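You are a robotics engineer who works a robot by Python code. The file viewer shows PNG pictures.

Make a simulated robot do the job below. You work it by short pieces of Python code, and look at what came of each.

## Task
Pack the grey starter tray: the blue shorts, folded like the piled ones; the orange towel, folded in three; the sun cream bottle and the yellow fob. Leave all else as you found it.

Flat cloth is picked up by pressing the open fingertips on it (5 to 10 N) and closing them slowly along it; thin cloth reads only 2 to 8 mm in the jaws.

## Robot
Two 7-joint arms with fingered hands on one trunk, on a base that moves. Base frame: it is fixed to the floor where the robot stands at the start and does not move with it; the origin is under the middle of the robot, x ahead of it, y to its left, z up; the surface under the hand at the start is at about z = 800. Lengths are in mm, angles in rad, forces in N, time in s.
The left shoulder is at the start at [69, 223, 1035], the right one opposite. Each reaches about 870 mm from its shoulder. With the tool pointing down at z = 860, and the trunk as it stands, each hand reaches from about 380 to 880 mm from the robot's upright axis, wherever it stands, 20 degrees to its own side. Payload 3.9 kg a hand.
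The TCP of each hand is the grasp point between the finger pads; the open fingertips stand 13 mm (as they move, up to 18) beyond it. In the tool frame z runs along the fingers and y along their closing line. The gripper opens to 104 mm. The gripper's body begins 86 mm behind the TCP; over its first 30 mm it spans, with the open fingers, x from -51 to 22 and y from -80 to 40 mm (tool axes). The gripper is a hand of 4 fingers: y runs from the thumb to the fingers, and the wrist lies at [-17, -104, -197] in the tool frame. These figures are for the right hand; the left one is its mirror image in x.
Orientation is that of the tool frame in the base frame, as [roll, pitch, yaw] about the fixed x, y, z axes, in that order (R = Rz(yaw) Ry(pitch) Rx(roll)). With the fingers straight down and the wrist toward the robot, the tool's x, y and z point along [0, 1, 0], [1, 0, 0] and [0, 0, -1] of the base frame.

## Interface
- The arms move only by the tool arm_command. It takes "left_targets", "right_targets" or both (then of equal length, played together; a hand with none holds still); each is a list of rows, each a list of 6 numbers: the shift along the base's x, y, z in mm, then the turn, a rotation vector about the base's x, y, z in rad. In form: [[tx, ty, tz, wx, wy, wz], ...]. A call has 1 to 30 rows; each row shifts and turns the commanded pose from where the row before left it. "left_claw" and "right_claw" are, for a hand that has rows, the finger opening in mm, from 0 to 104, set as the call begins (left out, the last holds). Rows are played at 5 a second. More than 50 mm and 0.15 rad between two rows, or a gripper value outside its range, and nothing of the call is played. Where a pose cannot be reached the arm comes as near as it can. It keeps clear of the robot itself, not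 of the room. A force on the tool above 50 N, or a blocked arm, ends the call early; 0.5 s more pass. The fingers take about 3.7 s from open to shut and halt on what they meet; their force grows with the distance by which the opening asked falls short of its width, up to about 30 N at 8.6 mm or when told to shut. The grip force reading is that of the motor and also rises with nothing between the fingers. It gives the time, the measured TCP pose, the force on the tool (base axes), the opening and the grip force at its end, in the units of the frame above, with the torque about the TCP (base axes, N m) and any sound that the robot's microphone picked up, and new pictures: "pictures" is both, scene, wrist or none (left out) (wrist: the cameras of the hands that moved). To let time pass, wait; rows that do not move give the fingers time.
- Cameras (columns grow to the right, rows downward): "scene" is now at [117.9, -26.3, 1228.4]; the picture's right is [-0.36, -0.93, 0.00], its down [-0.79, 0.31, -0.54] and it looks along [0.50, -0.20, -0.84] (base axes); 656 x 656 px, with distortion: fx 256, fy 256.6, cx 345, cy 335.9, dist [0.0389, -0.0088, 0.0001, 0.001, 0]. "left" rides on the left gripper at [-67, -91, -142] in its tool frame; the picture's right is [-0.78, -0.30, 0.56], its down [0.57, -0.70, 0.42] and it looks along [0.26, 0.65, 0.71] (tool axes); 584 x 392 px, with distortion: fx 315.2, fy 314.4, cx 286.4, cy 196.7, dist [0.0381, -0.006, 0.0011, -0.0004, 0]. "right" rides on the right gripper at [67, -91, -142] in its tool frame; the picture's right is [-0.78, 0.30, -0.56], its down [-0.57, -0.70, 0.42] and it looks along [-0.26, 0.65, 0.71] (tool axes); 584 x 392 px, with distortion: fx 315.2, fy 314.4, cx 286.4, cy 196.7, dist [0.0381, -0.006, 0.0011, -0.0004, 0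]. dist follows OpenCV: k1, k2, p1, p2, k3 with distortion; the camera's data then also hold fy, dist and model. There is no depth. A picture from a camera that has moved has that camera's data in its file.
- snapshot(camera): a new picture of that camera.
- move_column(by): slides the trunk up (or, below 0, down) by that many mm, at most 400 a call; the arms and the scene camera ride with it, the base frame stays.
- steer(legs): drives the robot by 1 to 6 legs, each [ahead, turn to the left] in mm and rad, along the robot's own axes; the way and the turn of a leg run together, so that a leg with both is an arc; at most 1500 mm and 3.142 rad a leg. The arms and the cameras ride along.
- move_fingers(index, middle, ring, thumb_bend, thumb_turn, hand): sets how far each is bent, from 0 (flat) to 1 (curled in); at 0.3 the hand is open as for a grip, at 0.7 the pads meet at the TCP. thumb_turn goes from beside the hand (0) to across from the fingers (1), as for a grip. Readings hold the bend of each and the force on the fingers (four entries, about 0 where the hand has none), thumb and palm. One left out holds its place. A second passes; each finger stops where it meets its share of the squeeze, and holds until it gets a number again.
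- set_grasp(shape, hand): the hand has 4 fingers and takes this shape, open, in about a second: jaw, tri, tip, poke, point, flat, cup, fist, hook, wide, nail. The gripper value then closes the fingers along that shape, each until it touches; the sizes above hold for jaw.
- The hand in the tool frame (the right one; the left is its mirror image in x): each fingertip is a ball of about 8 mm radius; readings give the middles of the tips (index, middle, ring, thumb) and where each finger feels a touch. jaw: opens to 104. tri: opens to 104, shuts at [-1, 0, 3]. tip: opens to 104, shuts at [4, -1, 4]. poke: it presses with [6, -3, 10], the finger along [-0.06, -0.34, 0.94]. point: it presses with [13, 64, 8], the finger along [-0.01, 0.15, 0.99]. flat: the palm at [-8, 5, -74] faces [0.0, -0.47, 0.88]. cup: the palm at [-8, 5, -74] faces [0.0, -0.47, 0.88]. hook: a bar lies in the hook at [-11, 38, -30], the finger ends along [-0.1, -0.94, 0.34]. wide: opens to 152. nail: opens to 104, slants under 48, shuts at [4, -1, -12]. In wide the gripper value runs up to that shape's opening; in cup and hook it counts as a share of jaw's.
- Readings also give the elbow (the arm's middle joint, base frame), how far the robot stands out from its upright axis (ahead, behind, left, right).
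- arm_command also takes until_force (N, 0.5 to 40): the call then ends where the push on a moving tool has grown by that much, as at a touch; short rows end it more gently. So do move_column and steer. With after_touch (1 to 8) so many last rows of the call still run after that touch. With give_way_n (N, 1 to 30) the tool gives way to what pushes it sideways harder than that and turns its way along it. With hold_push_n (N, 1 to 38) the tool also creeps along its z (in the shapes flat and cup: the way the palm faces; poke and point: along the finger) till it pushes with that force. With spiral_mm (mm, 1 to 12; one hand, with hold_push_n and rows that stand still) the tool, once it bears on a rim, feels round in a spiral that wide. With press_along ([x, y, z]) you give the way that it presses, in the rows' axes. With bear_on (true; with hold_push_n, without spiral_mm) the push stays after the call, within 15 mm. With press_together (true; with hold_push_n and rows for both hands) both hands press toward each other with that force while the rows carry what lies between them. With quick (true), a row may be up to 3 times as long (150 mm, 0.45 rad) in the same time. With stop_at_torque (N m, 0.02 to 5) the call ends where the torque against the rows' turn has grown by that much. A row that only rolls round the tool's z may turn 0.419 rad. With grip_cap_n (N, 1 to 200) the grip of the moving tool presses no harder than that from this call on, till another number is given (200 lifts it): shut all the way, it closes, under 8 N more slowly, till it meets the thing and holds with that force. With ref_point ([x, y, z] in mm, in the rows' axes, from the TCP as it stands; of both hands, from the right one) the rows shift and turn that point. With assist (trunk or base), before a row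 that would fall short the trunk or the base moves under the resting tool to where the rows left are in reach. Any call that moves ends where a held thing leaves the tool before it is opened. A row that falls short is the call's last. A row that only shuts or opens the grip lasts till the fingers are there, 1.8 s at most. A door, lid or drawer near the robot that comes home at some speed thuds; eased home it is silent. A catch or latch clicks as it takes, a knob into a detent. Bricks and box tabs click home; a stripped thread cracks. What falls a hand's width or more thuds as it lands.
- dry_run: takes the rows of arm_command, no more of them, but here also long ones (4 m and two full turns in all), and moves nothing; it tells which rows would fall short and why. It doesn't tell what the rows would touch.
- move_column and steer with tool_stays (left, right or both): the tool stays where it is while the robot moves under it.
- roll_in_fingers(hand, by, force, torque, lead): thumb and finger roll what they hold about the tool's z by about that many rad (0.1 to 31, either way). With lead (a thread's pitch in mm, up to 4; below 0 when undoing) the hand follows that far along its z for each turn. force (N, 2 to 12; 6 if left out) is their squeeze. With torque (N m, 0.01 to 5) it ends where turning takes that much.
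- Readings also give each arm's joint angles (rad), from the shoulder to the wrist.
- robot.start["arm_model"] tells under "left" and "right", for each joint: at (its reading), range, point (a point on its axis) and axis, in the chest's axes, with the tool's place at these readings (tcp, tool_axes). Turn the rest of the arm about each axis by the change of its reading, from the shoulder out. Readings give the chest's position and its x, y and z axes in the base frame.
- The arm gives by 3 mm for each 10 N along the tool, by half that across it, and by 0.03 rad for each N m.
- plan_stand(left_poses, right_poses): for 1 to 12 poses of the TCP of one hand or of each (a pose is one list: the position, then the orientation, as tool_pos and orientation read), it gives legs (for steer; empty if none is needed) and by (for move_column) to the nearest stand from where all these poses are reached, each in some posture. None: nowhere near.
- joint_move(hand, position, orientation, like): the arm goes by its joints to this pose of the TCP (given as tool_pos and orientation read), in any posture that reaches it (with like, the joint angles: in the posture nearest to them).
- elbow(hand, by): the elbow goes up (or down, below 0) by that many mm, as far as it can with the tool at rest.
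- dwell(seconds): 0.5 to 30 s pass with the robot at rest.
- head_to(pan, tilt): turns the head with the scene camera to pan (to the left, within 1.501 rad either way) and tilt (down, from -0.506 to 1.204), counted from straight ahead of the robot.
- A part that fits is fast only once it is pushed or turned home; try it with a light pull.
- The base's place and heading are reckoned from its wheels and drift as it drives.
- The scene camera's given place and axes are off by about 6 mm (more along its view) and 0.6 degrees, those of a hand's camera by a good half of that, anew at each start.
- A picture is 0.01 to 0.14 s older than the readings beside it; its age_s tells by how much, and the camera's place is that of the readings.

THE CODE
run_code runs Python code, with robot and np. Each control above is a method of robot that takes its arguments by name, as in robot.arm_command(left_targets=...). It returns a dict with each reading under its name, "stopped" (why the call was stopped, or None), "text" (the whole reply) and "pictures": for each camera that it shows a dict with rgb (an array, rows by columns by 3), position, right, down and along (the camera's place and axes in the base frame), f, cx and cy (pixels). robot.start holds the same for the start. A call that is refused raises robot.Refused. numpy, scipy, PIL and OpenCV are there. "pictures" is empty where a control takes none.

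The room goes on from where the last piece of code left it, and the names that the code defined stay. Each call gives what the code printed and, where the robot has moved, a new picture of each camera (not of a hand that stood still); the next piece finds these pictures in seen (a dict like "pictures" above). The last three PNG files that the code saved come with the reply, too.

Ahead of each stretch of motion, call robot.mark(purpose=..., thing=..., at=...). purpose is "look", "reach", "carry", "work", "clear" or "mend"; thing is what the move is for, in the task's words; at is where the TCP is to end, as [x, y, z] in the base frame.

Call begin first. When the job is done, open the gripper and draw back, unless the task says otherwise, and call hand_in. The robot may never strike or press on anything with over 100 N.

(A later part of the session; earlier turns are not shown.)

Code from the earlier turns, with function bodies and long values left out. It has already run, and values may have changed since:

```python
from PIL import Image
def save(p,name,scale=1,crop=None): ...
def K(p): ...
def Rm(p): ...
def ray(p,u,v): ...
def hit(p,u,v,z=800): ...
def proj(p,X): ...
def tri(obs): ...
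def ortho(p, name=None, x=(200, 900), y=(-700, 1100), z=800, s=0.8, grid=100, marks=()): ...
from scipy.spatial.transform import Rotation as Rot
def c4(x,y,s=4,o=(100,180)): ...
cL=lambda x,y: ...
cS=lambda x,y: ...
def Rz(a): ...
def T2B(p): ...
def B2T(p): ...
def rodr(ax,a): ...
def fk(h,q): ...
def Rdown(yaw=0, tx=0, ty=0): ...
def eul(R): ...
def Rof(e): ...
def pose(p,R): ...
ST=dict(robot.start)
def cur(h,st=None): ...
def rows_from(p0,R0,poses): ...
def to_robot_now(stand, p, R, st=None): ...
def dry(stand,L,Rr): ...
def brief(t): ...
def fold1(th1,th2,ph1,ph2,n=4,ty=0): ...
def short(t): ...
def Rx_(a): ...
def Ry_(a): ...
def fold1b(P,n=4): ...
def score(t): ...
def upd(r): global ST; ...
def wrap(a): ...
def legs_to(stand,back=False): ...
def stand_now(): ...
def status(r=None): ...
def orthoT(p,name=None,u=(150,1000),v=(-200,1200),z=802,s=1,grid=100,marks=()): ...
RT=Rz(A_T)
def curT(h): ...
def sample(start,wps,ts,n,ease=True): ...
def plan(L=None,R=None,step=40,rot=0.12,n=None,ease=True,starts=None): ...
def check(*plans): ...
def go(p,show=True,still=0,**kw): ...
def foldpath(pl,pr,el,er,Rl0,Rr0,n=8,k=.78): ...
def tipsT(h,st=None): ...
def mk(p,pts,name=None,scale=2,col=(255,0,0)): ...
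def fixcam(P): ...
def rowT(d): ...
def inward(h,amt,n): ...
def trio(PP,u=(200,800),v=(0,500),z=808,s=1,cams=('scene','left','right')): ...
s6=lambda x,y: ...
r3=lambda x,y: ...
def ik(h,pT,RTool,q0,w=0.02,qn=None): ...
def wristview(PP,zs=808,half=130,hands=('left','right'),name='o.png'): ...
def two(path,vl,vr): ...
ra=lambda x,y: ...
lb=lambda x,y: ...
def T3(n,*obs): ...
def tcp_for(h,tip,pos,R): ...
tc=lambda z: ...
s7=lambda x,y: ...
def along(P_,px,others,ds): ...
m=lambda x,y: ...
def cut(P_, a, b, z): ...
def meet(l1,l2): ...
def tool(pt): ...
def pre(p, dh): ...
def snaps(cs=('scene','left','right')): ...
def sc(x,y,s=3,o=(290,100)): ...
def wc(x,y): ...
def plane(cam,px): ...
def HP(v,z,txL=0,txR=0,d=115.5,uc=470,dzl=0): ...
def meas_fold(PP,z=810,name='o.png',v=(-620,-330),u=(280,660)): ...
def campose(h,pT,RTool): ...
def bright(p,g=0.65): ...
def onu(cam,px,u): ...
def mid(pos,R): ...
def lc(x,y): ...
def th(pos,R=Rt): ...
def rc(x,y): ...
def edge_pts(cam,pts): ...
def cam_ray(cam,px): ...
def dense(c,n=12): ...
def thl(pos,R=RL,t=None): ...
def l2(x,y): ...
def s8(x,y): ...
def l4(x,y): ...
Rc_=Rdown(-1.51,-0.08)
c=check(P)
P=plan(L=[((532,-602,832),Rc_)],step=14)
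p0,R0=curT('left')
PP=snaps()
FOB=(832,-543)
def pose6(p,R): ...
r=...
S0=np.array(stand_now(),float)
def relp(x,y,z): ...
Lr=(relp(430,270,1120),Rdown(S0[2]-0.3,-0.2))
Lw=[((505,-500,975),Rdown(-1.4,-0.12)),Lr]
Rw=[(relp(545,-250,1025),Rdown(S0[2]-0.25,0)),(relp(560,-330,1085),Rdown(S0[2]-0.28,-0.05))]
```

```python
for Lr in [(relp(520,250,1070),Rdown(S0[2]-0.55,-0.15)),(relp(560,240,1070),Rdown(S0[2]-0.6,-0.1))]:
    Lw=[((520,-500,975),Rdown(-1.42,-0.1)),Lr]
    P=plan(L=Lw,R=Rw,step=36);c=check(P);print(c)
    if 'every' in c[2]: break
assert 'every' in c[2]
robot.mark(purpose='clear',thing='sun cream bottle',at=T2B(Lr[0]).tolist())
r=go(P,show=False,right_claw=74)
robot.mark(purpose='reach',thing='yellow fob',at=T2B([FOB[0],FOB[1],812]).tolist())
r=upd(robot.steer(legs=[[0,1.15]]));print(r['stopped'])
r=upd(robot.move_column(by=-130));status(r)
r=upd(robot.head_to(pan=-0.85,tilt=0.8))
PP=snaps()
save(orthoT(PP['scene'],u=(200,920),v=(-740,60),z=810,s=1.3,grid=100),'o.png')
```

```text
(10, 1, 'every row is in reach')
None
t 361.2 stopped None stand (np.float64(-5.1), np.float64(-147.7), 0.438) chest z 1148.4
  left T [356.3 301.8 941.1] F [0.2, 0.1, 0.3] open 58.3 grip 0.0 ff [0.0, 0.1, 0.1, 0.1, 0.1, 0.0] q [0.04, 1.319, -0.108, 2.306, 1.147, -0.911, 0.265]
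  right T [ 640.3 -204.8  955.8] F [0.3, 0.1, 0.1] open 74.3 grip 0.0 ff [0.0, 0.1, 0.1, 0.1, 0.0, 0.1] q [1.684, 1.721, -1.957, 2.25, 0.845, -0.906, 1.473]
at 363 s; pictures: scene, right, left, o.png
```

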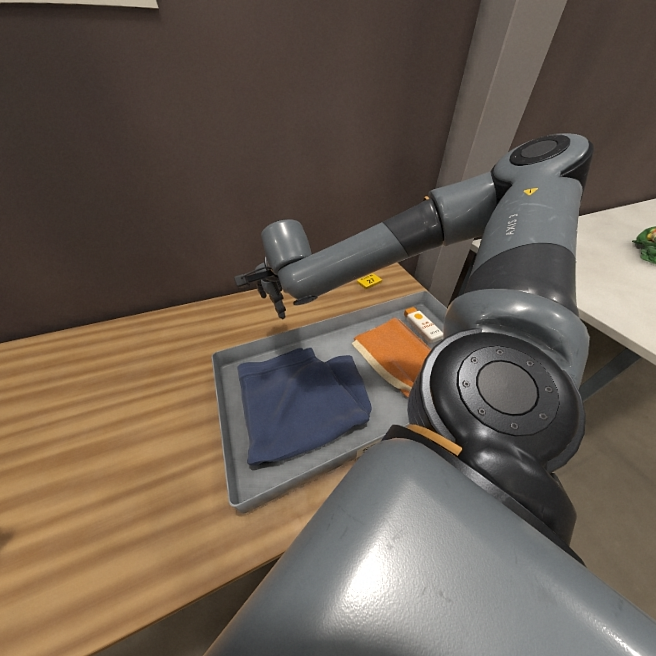

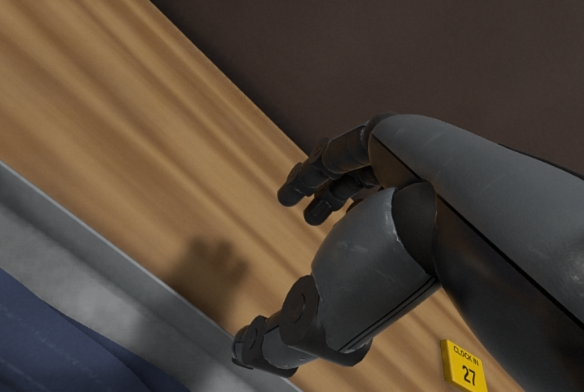

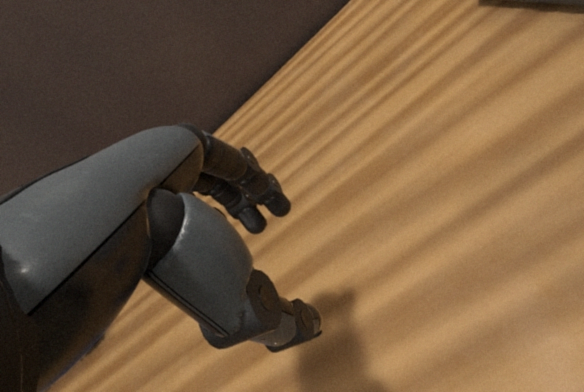

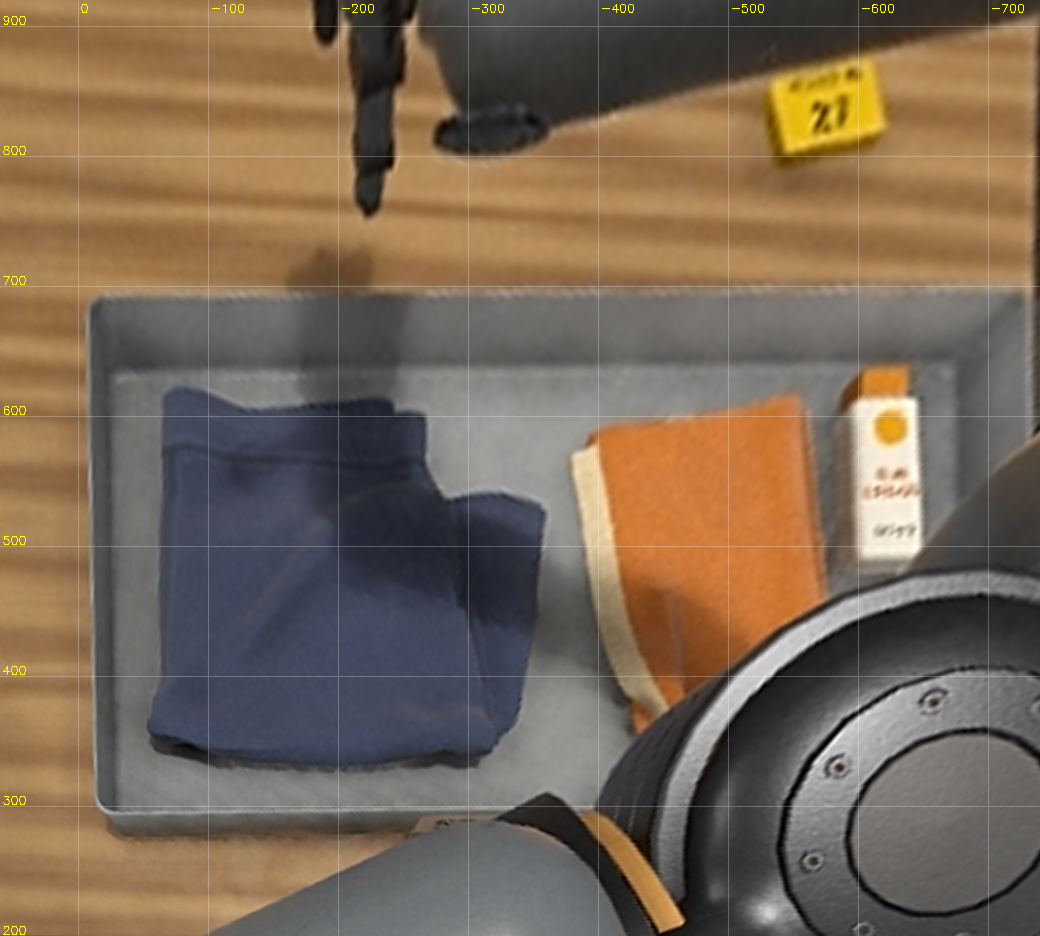

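```python
S,Rc=PP['scene'],PP['right']
save(bright(S,0.9),'s.png',16,crop=(348,262,392,298));save(bright(Rc,0.8),'r.png',10,crop=(430,330,500,392))
Image.fromarray(np.hstack([orthoT(PP[h],u=(760,900),v=(-640,-490),z=814,s=4.5,grid=25) for h in('scene','right')])).save('o.png')
```

```text
at 363 s; pictures: s.png, r.png, o.png
```

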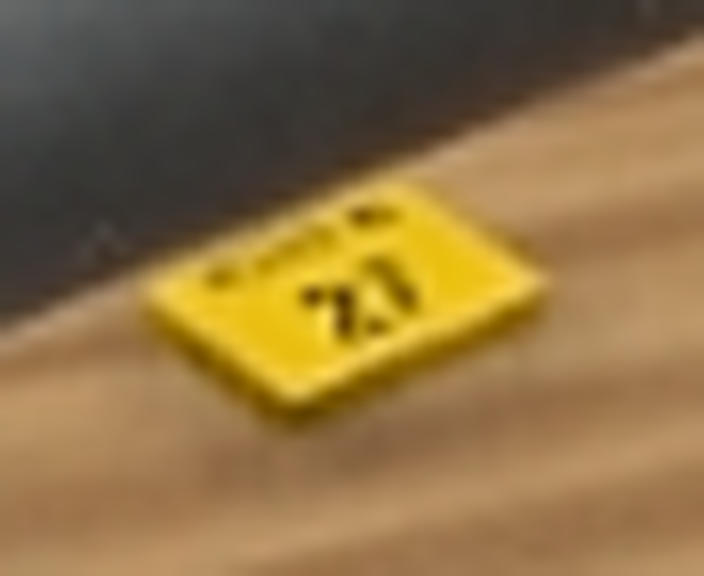

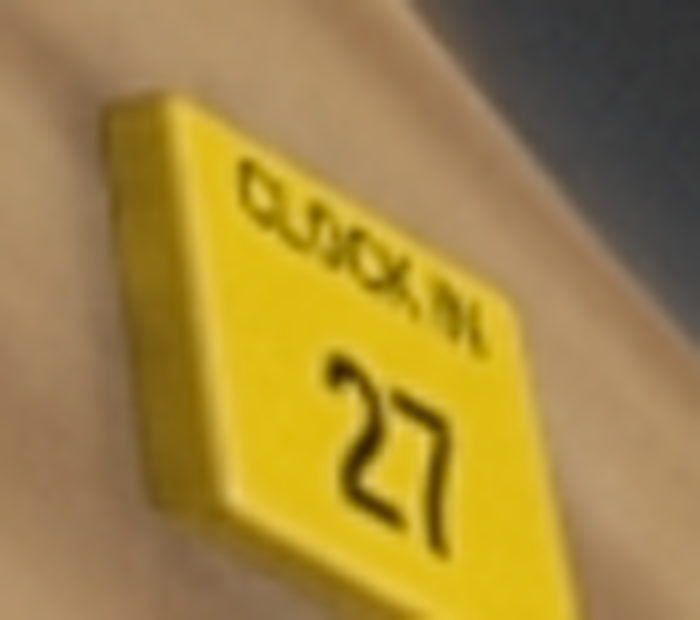

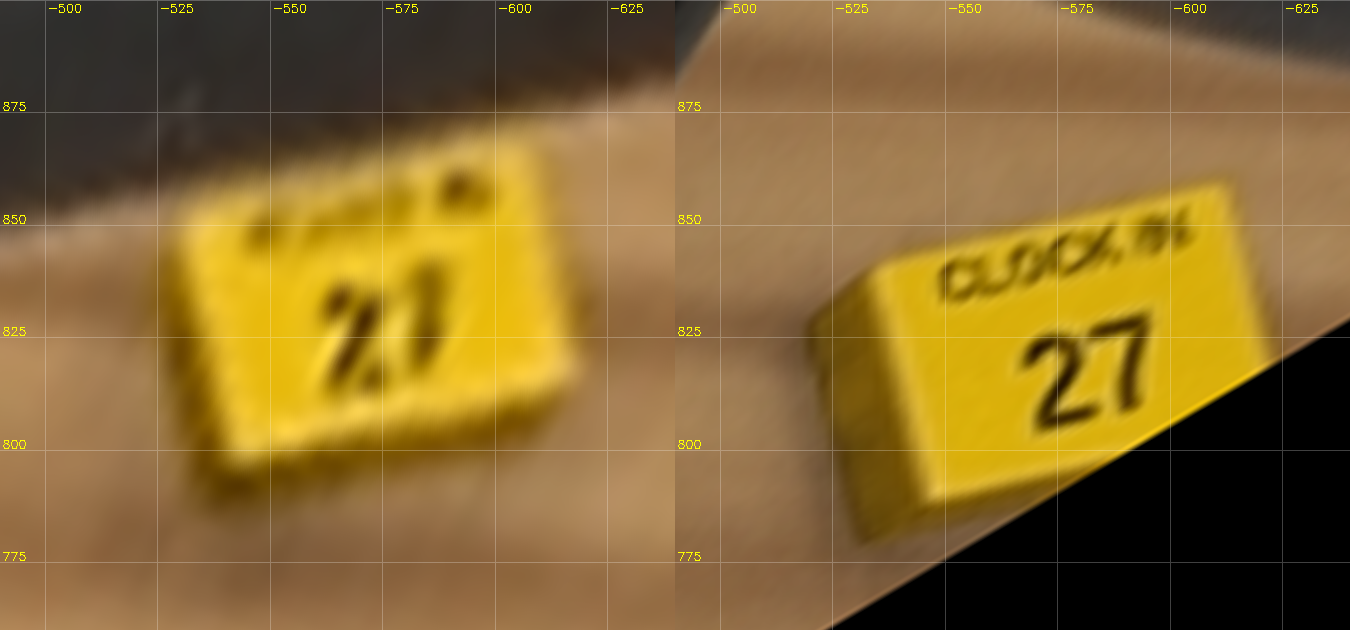

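```python
Rf=Rdown(0.227,-0.02)
W=[((740,-420,930),Rdown(0.2,-0.04)),((818,-575,858),Rf)]
P=plan(R=W,step=40)
Pd=plan(R=[((826,-577,811),Rf)],starts={'right':W[-1]})
c=check(P,Pd);print(c);assert 'every' in c[2]
robot.mark(purpose='reach',thing='yellow fob',at=T2B([825,-576,812]).tolist())
r=go(P)
PP=snaps();print(tipsT('right'))
save(orthoT(PP['right'],u=(750,900),v=(-650,-500),z=812,s=5,grid=25,marks=tipsT('right')),'o.png')
```

```text
(13, 1, 'right hand : row 12, 13 (row 12: the arm is stretched; short by 9.0 mm and 0.0 rad; the last pose is in reach with the trunk moved by -50.0 mm)')
Traceback (most recent call last):
  File "code142", line 5, in <module>
    c=check(P,Pd);print(c);assert 'every' in c[2]
                                  ^^^^^^^^^^^^^^^
AssertionError
at 363 s; pictures: scene
```

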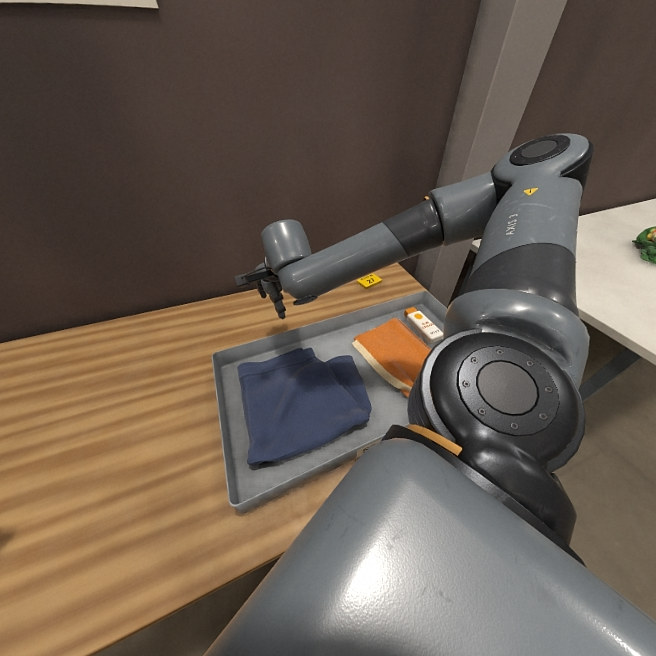

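```python
Rf=Rdown(0.227,-0.04)
W=[((740,-420,945),Rdown(0.2,-0.04)),((823,-576,905),Rf)]
P=plan(R=W,step=40)
W2=[((826,-577,811+72),Rf),((815,-577,900+72),Rf),((600,-600,915+72),Rdown(0.12,-0.04)),((390,-625,890+72),Rdown(0.04,-0.02)),((390,-625,815+72),Rdown(0.04,-0.02))]
Pd=plan(R=W2,starts={'right':W[-1]})
c=check(P,Pd);print(c);assert 'every' in c[2]
robot.mark(purpose='reach',thing='yellow fob',at=T2B([825,-576,812]).tolist())
r=go(P)
PP=snaps();print(tipsT('right'))
save(orthoT(PP['right'],u=(750,900),v=(-650,-500),z=812,s=5,grid=25,marks=tipsT('right')),'o.png')
```

```text
(32, 2, 'every row is in reach')
t 366.1 stopped None stand (np.float64(-5.1), np.float64(-147.7), 0.438) chest z 1148.6
  left T [356.5 301.8 940.4] F [0.4, 0.2, 0.2] open 58.3 grip 0.0 ff [0.1, 0.0, 0.1, 0.0, 0.0, 0.0] q [0.04, 1.319, -0.11, 2.306, 1.145, -0.909, 0.265]
  right T [ 823.8 -575.8  904. ] F [0.3, 0.1, 0.0] open 74.3 grip 0.1 ff [0.0, 0.1, 0.0, 0.1, 0.1, 0.0] q [1.18, 1.388, -1.628, 0.576, 2.463, -0.759, -0.616]
  # right joints allow a turn about the tool's z of: [0.175, 0.0]
[[ 864.7 -554.5  901.9]
 [ 870.6 -576.4  902.2]
 [ 875.3 -597.5  905.9]
 [ 779.8 -585.2  898.4]]
at 366 s; pictures: scene, right, o.png
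```

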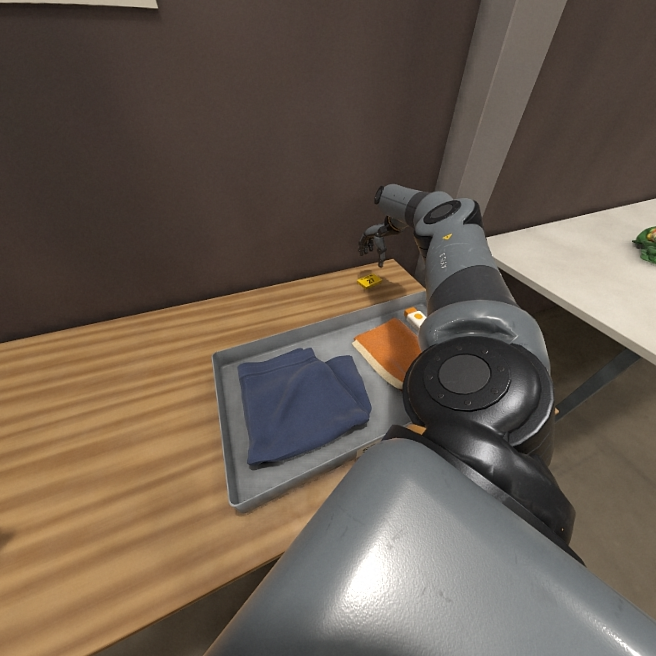

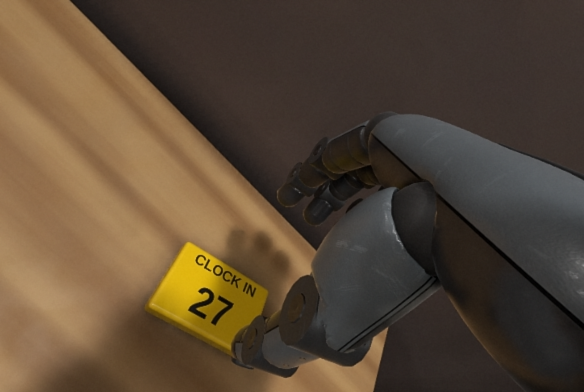

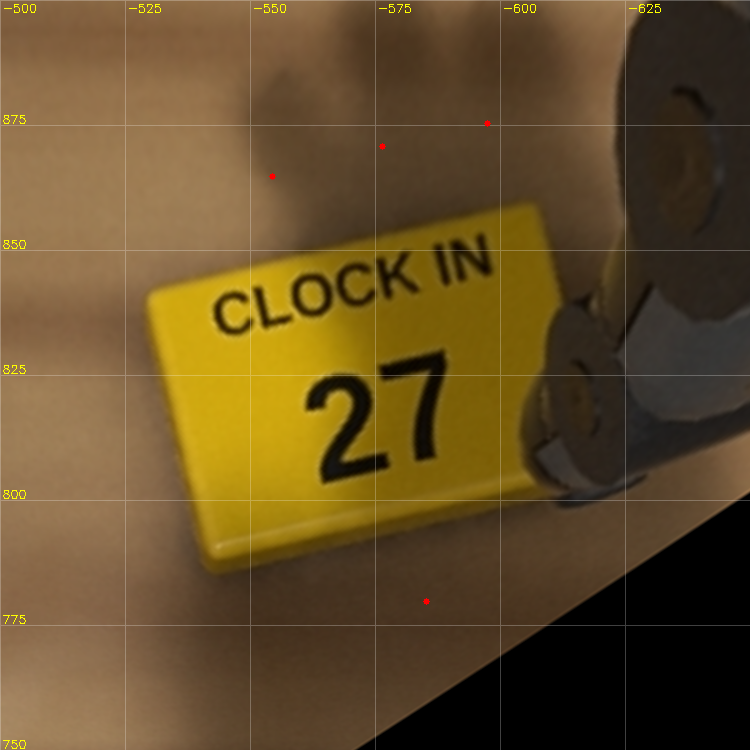

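```python
r=upd(robot.move_column(by=-76));print(r['stopped'],curT('right')[0],curT('left')[0])
Rf=Rdown(0.23,-0.005)
P=plan(R=[((824.5,-574.5,818),Rf),((824.5,-574.5,806),Rf)],n=8,ease=False);c=check(P);print(c);assert 'every' in c[2]
r=go(P,until_force=2.5)
print(tipsT('right'))
assert r['stopped']
r=upd(robot.arm_command(right_targets=[rowT([0,0,0.8])]+[[0.]*6]*4,right_claw=0,grip_cap_n=12));status(r)
PP=snaps();print(tipsT('right'))
save(bright(PP['right'],0.8),'r.png',2)
```

```text
None [ 823.7 -576.6  829.4] [356.3 301.4 865.3]
(8, 1, 'every row is in reach')
t 369.6 stopped stopped in row 8 (right hand): the force on the tool changed by as much as was asked; the commanded pose now lies on the row's line, as far along as the tool got stand (np.float64(-5.1), np.float64(-147.7), 0.438) chest z 1070.4
  left T [356.6 301.4 864.8] F [0.1, 0.2, 0.2] open 58.3 grip 0.1 ff [0.0, 0.0, 0.0, 0.1, 0.1, 0.1] q [0.044, 1.323, -0.108, 2.307, 1.15, -0.913, 0.269]
  right T [ 824.4 -574.   812.9] F [0.7, 0.1, 0.9] open 74.5 grip 0.0 ff [0.1, 0.8, 0.0, 0.0, 0.0, 0.0] q [1.072, 1.236, -1.25, 0.34, 2.164, -0.901, -0.63]
  # right joints allow a turn about the tool's z of: [0.0, 0.0]
  # stopped in row 8 (right hand): the force on the tool changed by as much as was asked; the commanded pose now lies on the row's line, as far along as the tool got
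[[ 865.1 -552.7  808.8]
 [ 871.1 -574.6  809. ]
 [ 876.  -595.6  812.8]
 [ 780.2 -583.7  809.4]]
t 372.2 stopped None stand (np.float64(-5.1), np.float64(-147.7), 0.438) chest z 1070.5
  left T [356.8 301.5 864.7] F [0.3, 0.3, 0.2] open 58.3 grip 0.0 ff [0.0, 0.0, 0.0, 0.0, 0.0, 0.0] q [0.044, 1.323, -0.108, 2.307, 1.148, -0.911, 0.269]
  right T [ 825.4 -573.2  812.9] F [0.5, 0.3, 0.8] open 48.6 grip 11.6 ff [7.3, 3.8, 1.6, 0.0, 12.0, 0.0] q [1.075, 1.236, -1.257, 0.34, 2.168, -0.899, -0.628]
  # right joints allow a turn about the tool's z of: [0.0, 0.0]
[[ 853.8 -556.4  809. ]
 [ 857.6 -577.   808.9]
 [ 863.  -597.   813.2]
 [ 790.5 -581.6  810.2]]
at 372 s; pictures: scene, right, left, r.png
```

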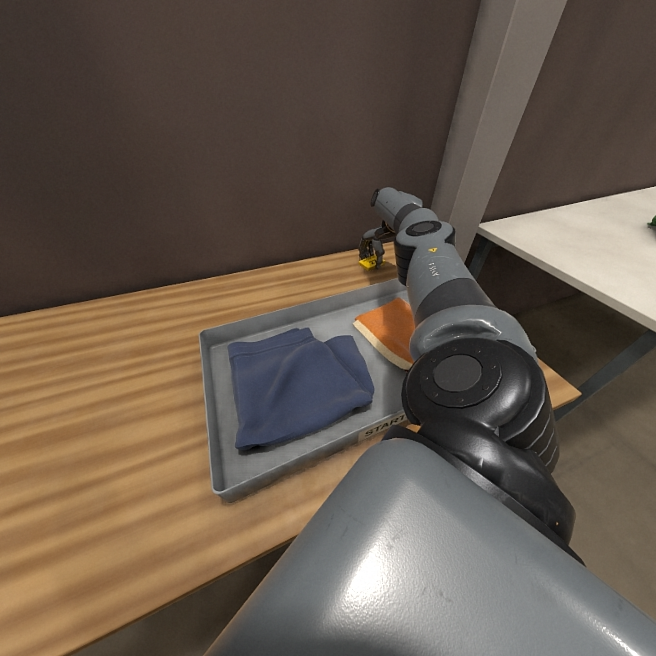

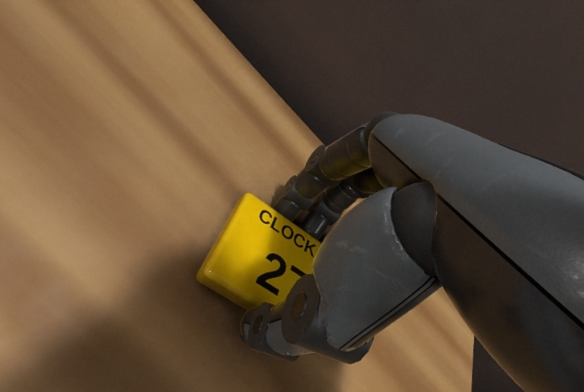

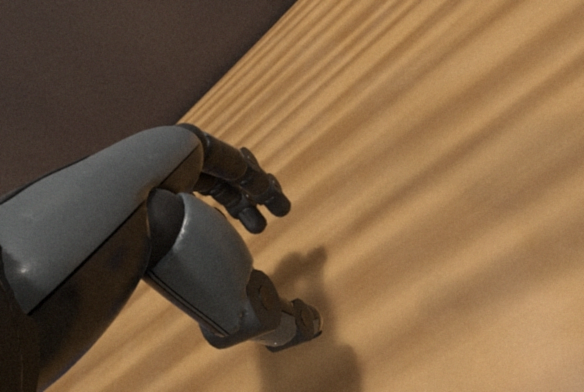

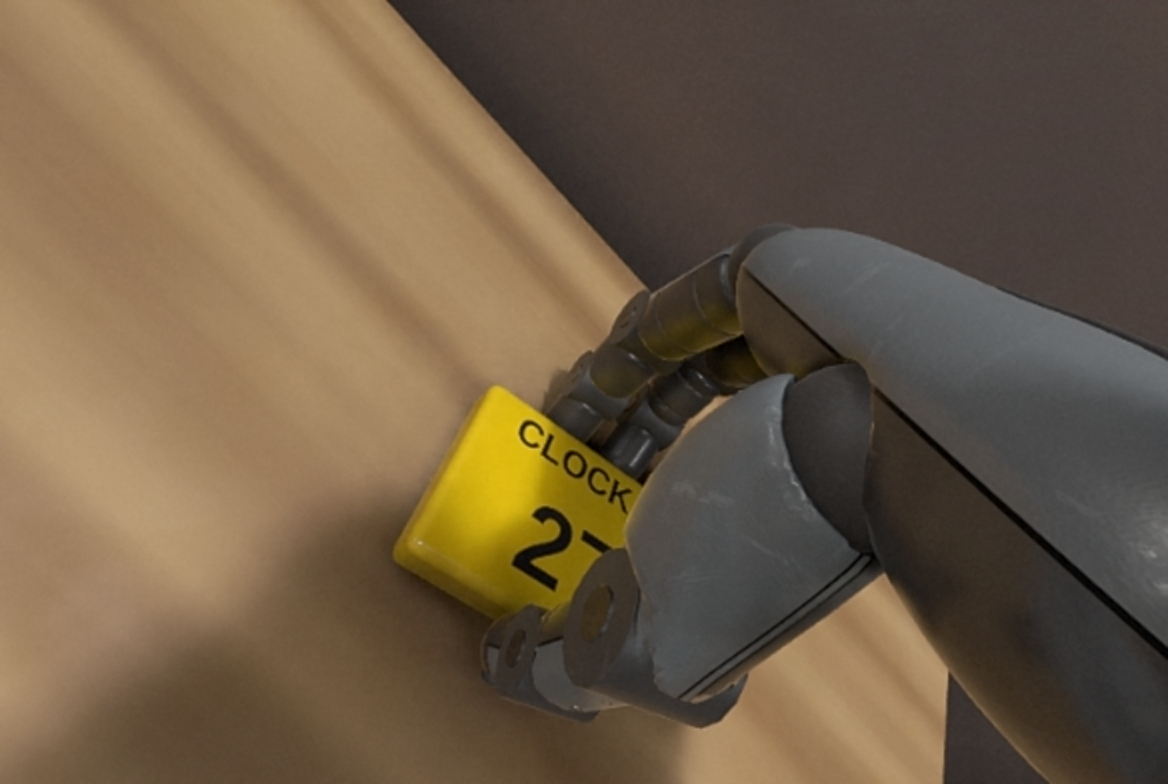

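```python
p0,R0=curT('right')
Rg=Rdown(0.05,-0.005)
W=[(p0+[-3,0,35],R0),((790,-577,895),Rdown(0.22,-0.005)),((600,-600,915),Rdown(0.13,-0.005)),((430,-626,900),Rdown(0.06,-0.005)),((392,-630,875),Rg)]
P=plan(R=W,step=32);c=check(P);print(c);assert 'every' in c[2]
q=np.array(ST['right_joint angles'])
for w in W+[((392,-630,816),Rg)]:
    q,e,el=ik('right',*w,q);print(q,el)
robot.mark(purpose='carry',thing='yellow fob',at=T2B([392,-630,816]).tolist())
r=go(P)
print('elbow',B2T(ST['right_elbow']))
PP=snaps();print(tipsT('right'))
save(bright(PP['right'],0.8),'r.png',2)
Image.fromarray(np.hstack([orthoT(PP['right'],u=(300,560),v=(-730,-520),z=z,s=3,grid=25,marks=tipsT('right')) for z in(804,860)])).save('o.png')
```

```text
(16, 1, 'every row is in reach')
[ 1.2  1.1 -1.3  0.1  2.2 -1.  -0.7] [ 440.1 -407.4 1073.4]
[ 1.3  1.2 -2.   0.   2.9 -1.2 -0.7] [ 435.8 -418.9 1083. ]
[ 1.2  1.4 -1.9  0.   2.9 -1.6 -0.8] [ 402.6 -478.2 1097. ]
[ 0.5  1.6 -1.1  0.   2.9 -1.9 -1. ] [ 334.3 -548.  1076.6]
[ 0.2  1.6 -0.8  0.   2.9 -1.9 -1.1] [ 309.3 -564.3 1056.9]
[ 0.1  1.5 -0.7  0.   2.9 -1.8 -1.2] [ 302.1 -564.  1021. ]
t 377.3 stopped None stand (np.float64(-5.1), np.float64(-147.7), 0.438) chest z 1072.0
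  left T [356.5 301.1 865.5] F [0.4, 0.1, 0.1] open 58.3 grip 0.0 ff [0.0, 0.1, 0.1, 0.1, 0.1, 0.0] q [0.044, 1.321, -0.11, 2.307, 1.147, -0.911, 0.269]
  right T [ 390.9 -629.8  876.1] F [0.3, 0.0, -0.2] open 48.5 grip 12.5 ff [6.9, 3.7, 1.3, 0.0, 11.9, 0.1] q [-0.712, 0.398, 1.306, 2.327, 1.234, -1.592, -0.206]
  # right joints allow a turn about the tool's z of: [1.396, -2.269]
elbow [  25.2 -509.5  883.1]
[[ 421.8 -618.1  872.4]
 [ 422.  -639.   872.3]
 [ 423.8 -659.7  876.5]
 [ 355.2 -630.5  873.3]]
at 377 s; pictures: scene, right, r.png, o.png
```

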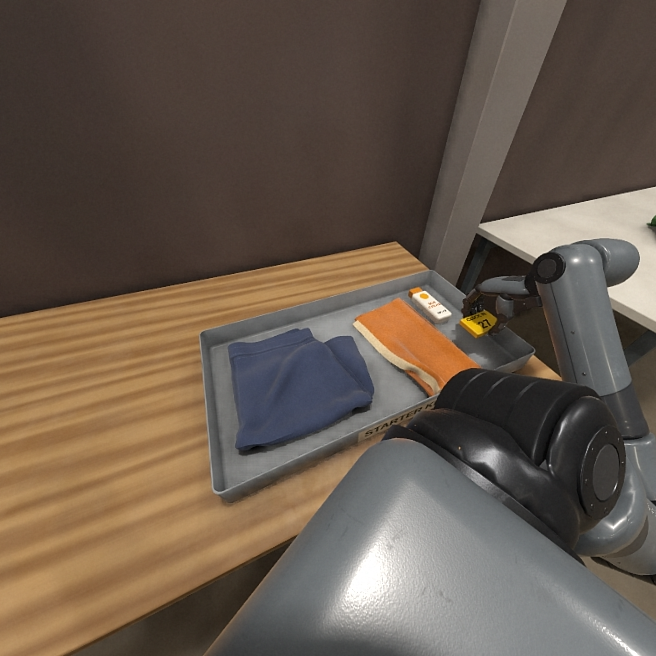

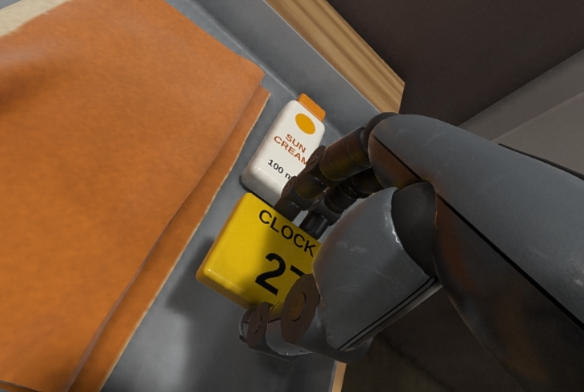

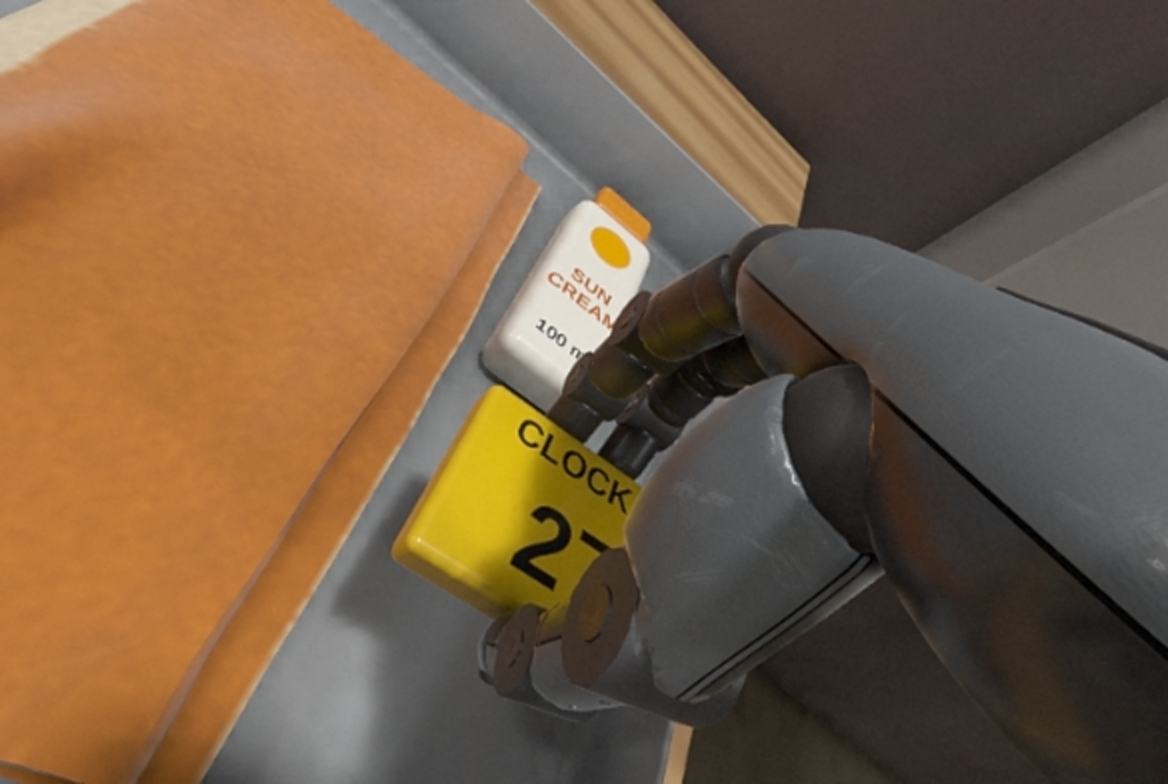

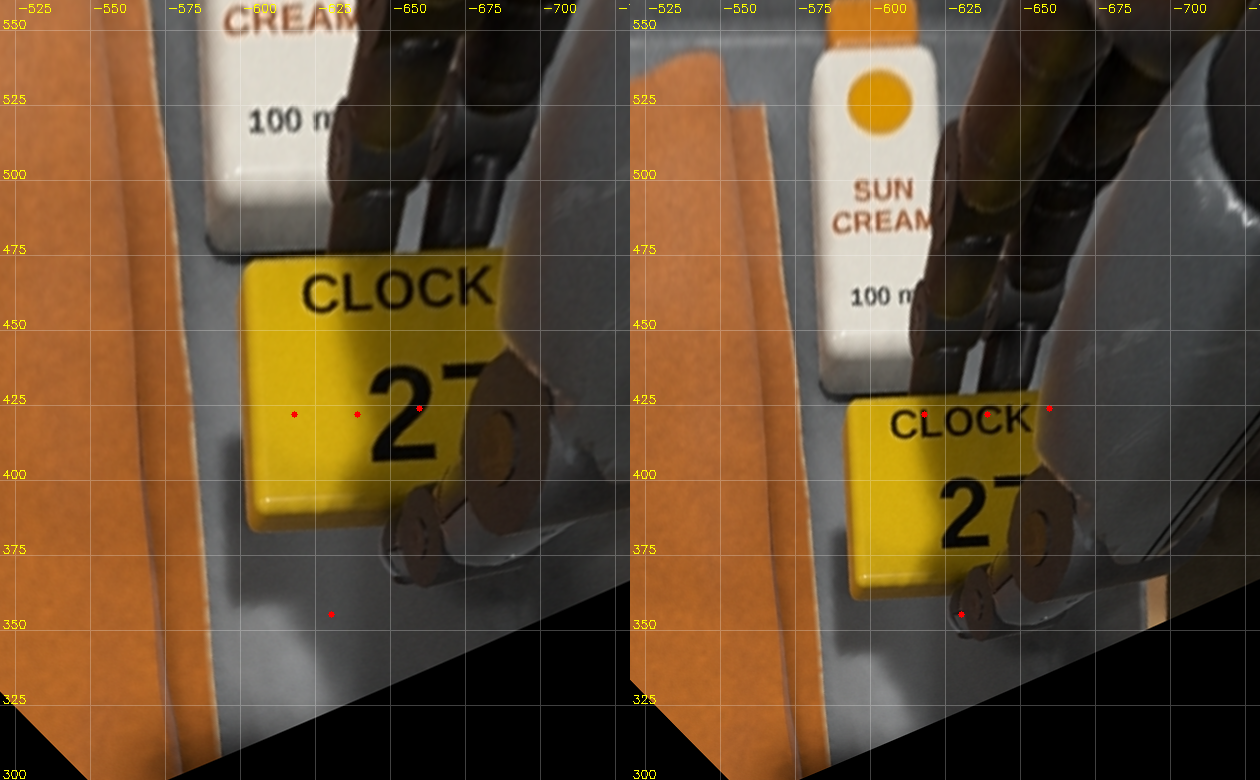

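```python
P=plan(R=[((392,-633,828),Rg)],step=13);c=check(P);print(c);assert 'every' in c[2]
r=go(P,show=False);print(r['stopped'],r['right_force'],B2T(r['right_elbow']))
assert abs(r['right_force'][1])<2 and abs(r['right_force'][2])<2
r=upd(robot.arm_command(right_targets=[rowT([0,0,-3])]*6,until_force=2.0));print(r['stopped'],r['right_force'],curT('right')[0])
assert r['stopped']
robot.mark(purpose='clear',thing='yellow fob',at=T2B([392,-630,900]).tolist())
r=upd(robot.arm_command(right_targets=[rowT([0,0,0.6])]+[[0.]*6]*3,right_claw=66));status(r)
p0,R0=curT('right')
P=plan(R=[(p0+[0,1,40],R0),(p0+[6,2,90],R0)],step=22);c=check(P);print(c);assert 'every' in c[2]
r=go(P)
PP=snaps()
save(bright(PP['right'],0.8),'r.png',2)
save(orthoT(PP['scene'],u=(200,720),v=(-740,40),z=812,s=1.5,grid=100),'o.png')
```

```text
(4, 1, 'every row is in reach')
None [0.5, 0.1, -0.1] [  17.4 -489.   869.1]
stopped in row 6 (right hand): the force on the tool changed by as much as was asked; the commanded pose now lies on the row's line, as far along as the tool got [0.5, -0.1, 0.8] [ 391.5 -633.3  816.9]
t 382.5 stopped None stand (np.float64(-5.1), np.float64(-147.7), 0.438) chest z 1072.0
  left T [356.6 301.1 865.3] F [0.3, 0.1, 0.1] open 58.3 grip 0.1 ff [0.0, 0.1, 0.1, 0.0, 0.0, 0.0] q [0.044, 1.321, -0.11, 2.307, 1.147, -0.909, 0.269]
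  right T [ 391.4 -633.3  817.8] F [0.3, 0.2, 0.3] open 66.9 grip 0.0 ff [0.0, 0.0, 0.1, 0.0, 0.1, 0.0] q [-0.705, 0.298, 1.187, 2.286, 1.124, -1.484, -0.295]
  # right joints allow a turn about the tool's z of: [4.538, -3.142]
(5, 1, 'every row is in reach')
t 383.9 stopped None stand (np.float64(-5.1), np.float64(-147.7), 0.438) chest z 1072.0
  left T [356.6 301.1 865.3] F [0.2, 0.2, 0.1] open 58.3 grip 0.0 ff [0.0, 0.1, 0.0, 0.0, 0.0, 0.1] q [0.044, 1.321, -0.11, 2.307, 1.147, -0.909, 0.269]
  right T [ 397.4 -631.4  907.6] F [0.2, 0.0, 0.2] open 66.9 grip 0.1 ff [0.0, 0.0, 0.0, 0.0, 0.0, 0.0] q [-0.716, 0.487, 1.361, 2.309, 1.286, -1.637, -0.14]
  # right joints allow a turn about the tool's z of: [1.745, -1.92]
at 384 s; pictures: scene, right, r.png, o.png
```

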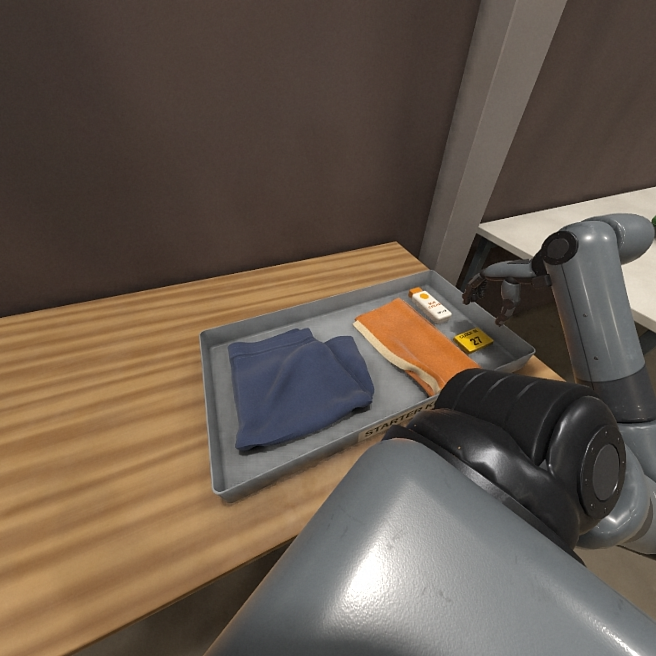

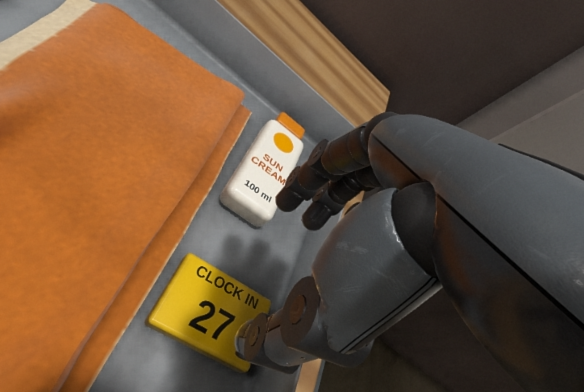

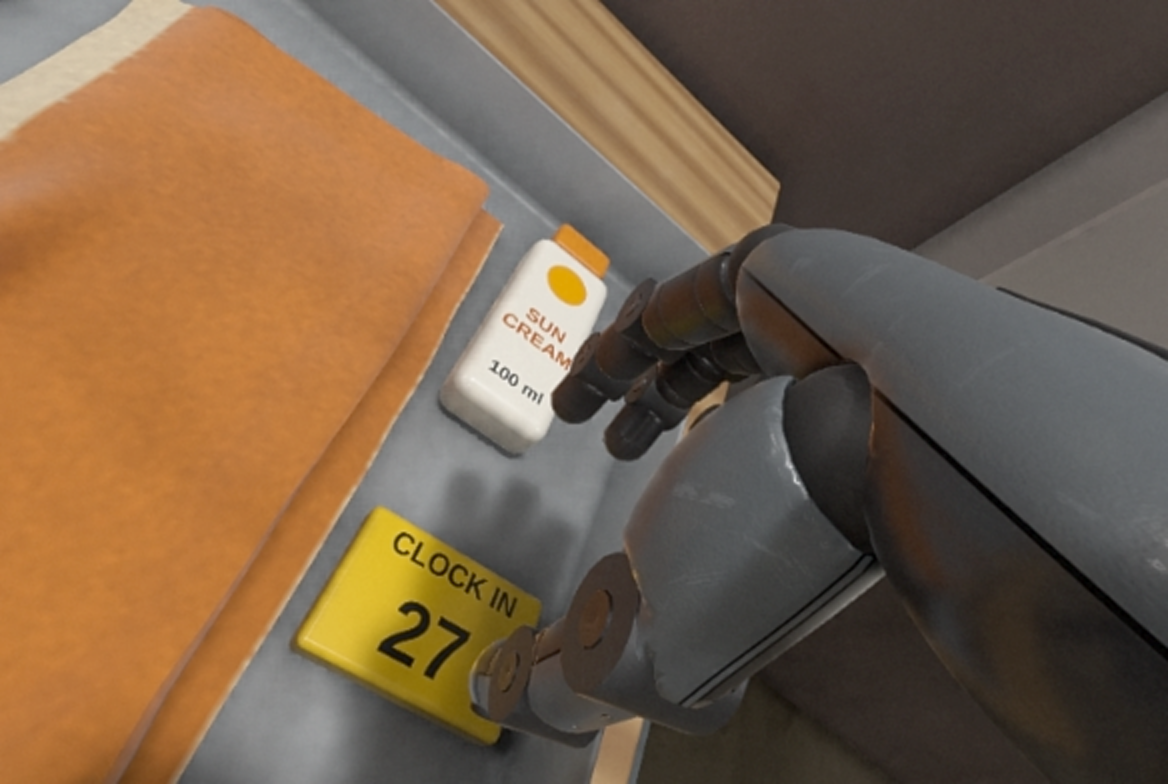

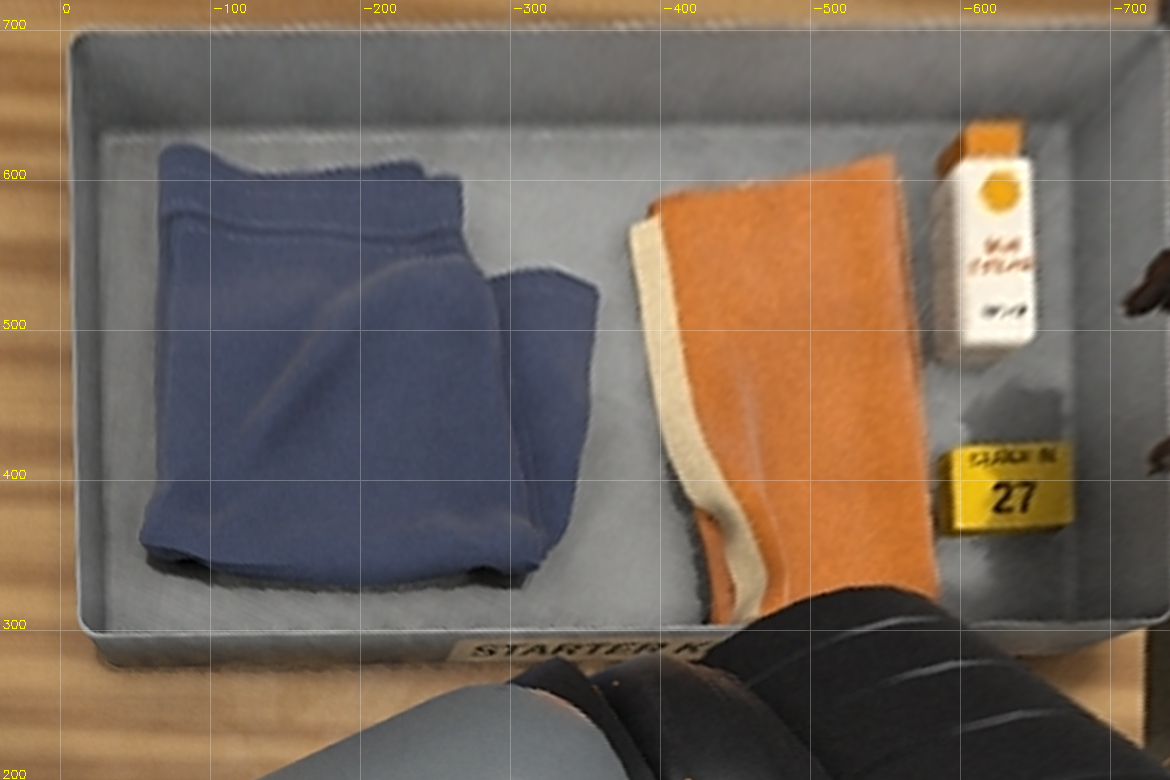

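```python
robot.mark(purpose='clear',thing='grey starter tray',at=T2B(curT('right')[0]+[0,0,160]).tolist())
r=upd(robot.move_column(by=160));status(r)
PP=snaps()
save(bright(PP['scene'],0.85),'s.png',3.6,crop=(190,280,510,540))
save(orthoT(PP['scene'],u=(200,720),v=(-740,40),z=815,s=1.5,grid=100),'o.png')
save(bright(PP['right'],0.8),'r.png',2)
```

```text
t 386.4 stopped None stand (np.float64(-5.1), np.float64(-147.7), 0.438) chest z 1231.7
  left T [ 356.6  301.6 1024.8] F [0.3, 0.0, -0.2] open 58.3 grip 0.0 ff [0.1, 0.1, 0.1, 0.0, 0.1, 0.0] q [0.042, 1.323, -0.11, 2.307, 1.148, -0.909, 0.269]
  right T [ 397.7 -631.1 1067.2] F [0.3, -0.1, 0.2] open 66.9 grip 0.1 ff [0.1, 0.1, 0.0, 0.0, 0.0, 0.0] q [-0.71, 0.483, 1.36, 2.311, 1.283, -1.641, -0.14]
at 386 s; pictures: scene, right, left, s.png, o.png, r.png
```

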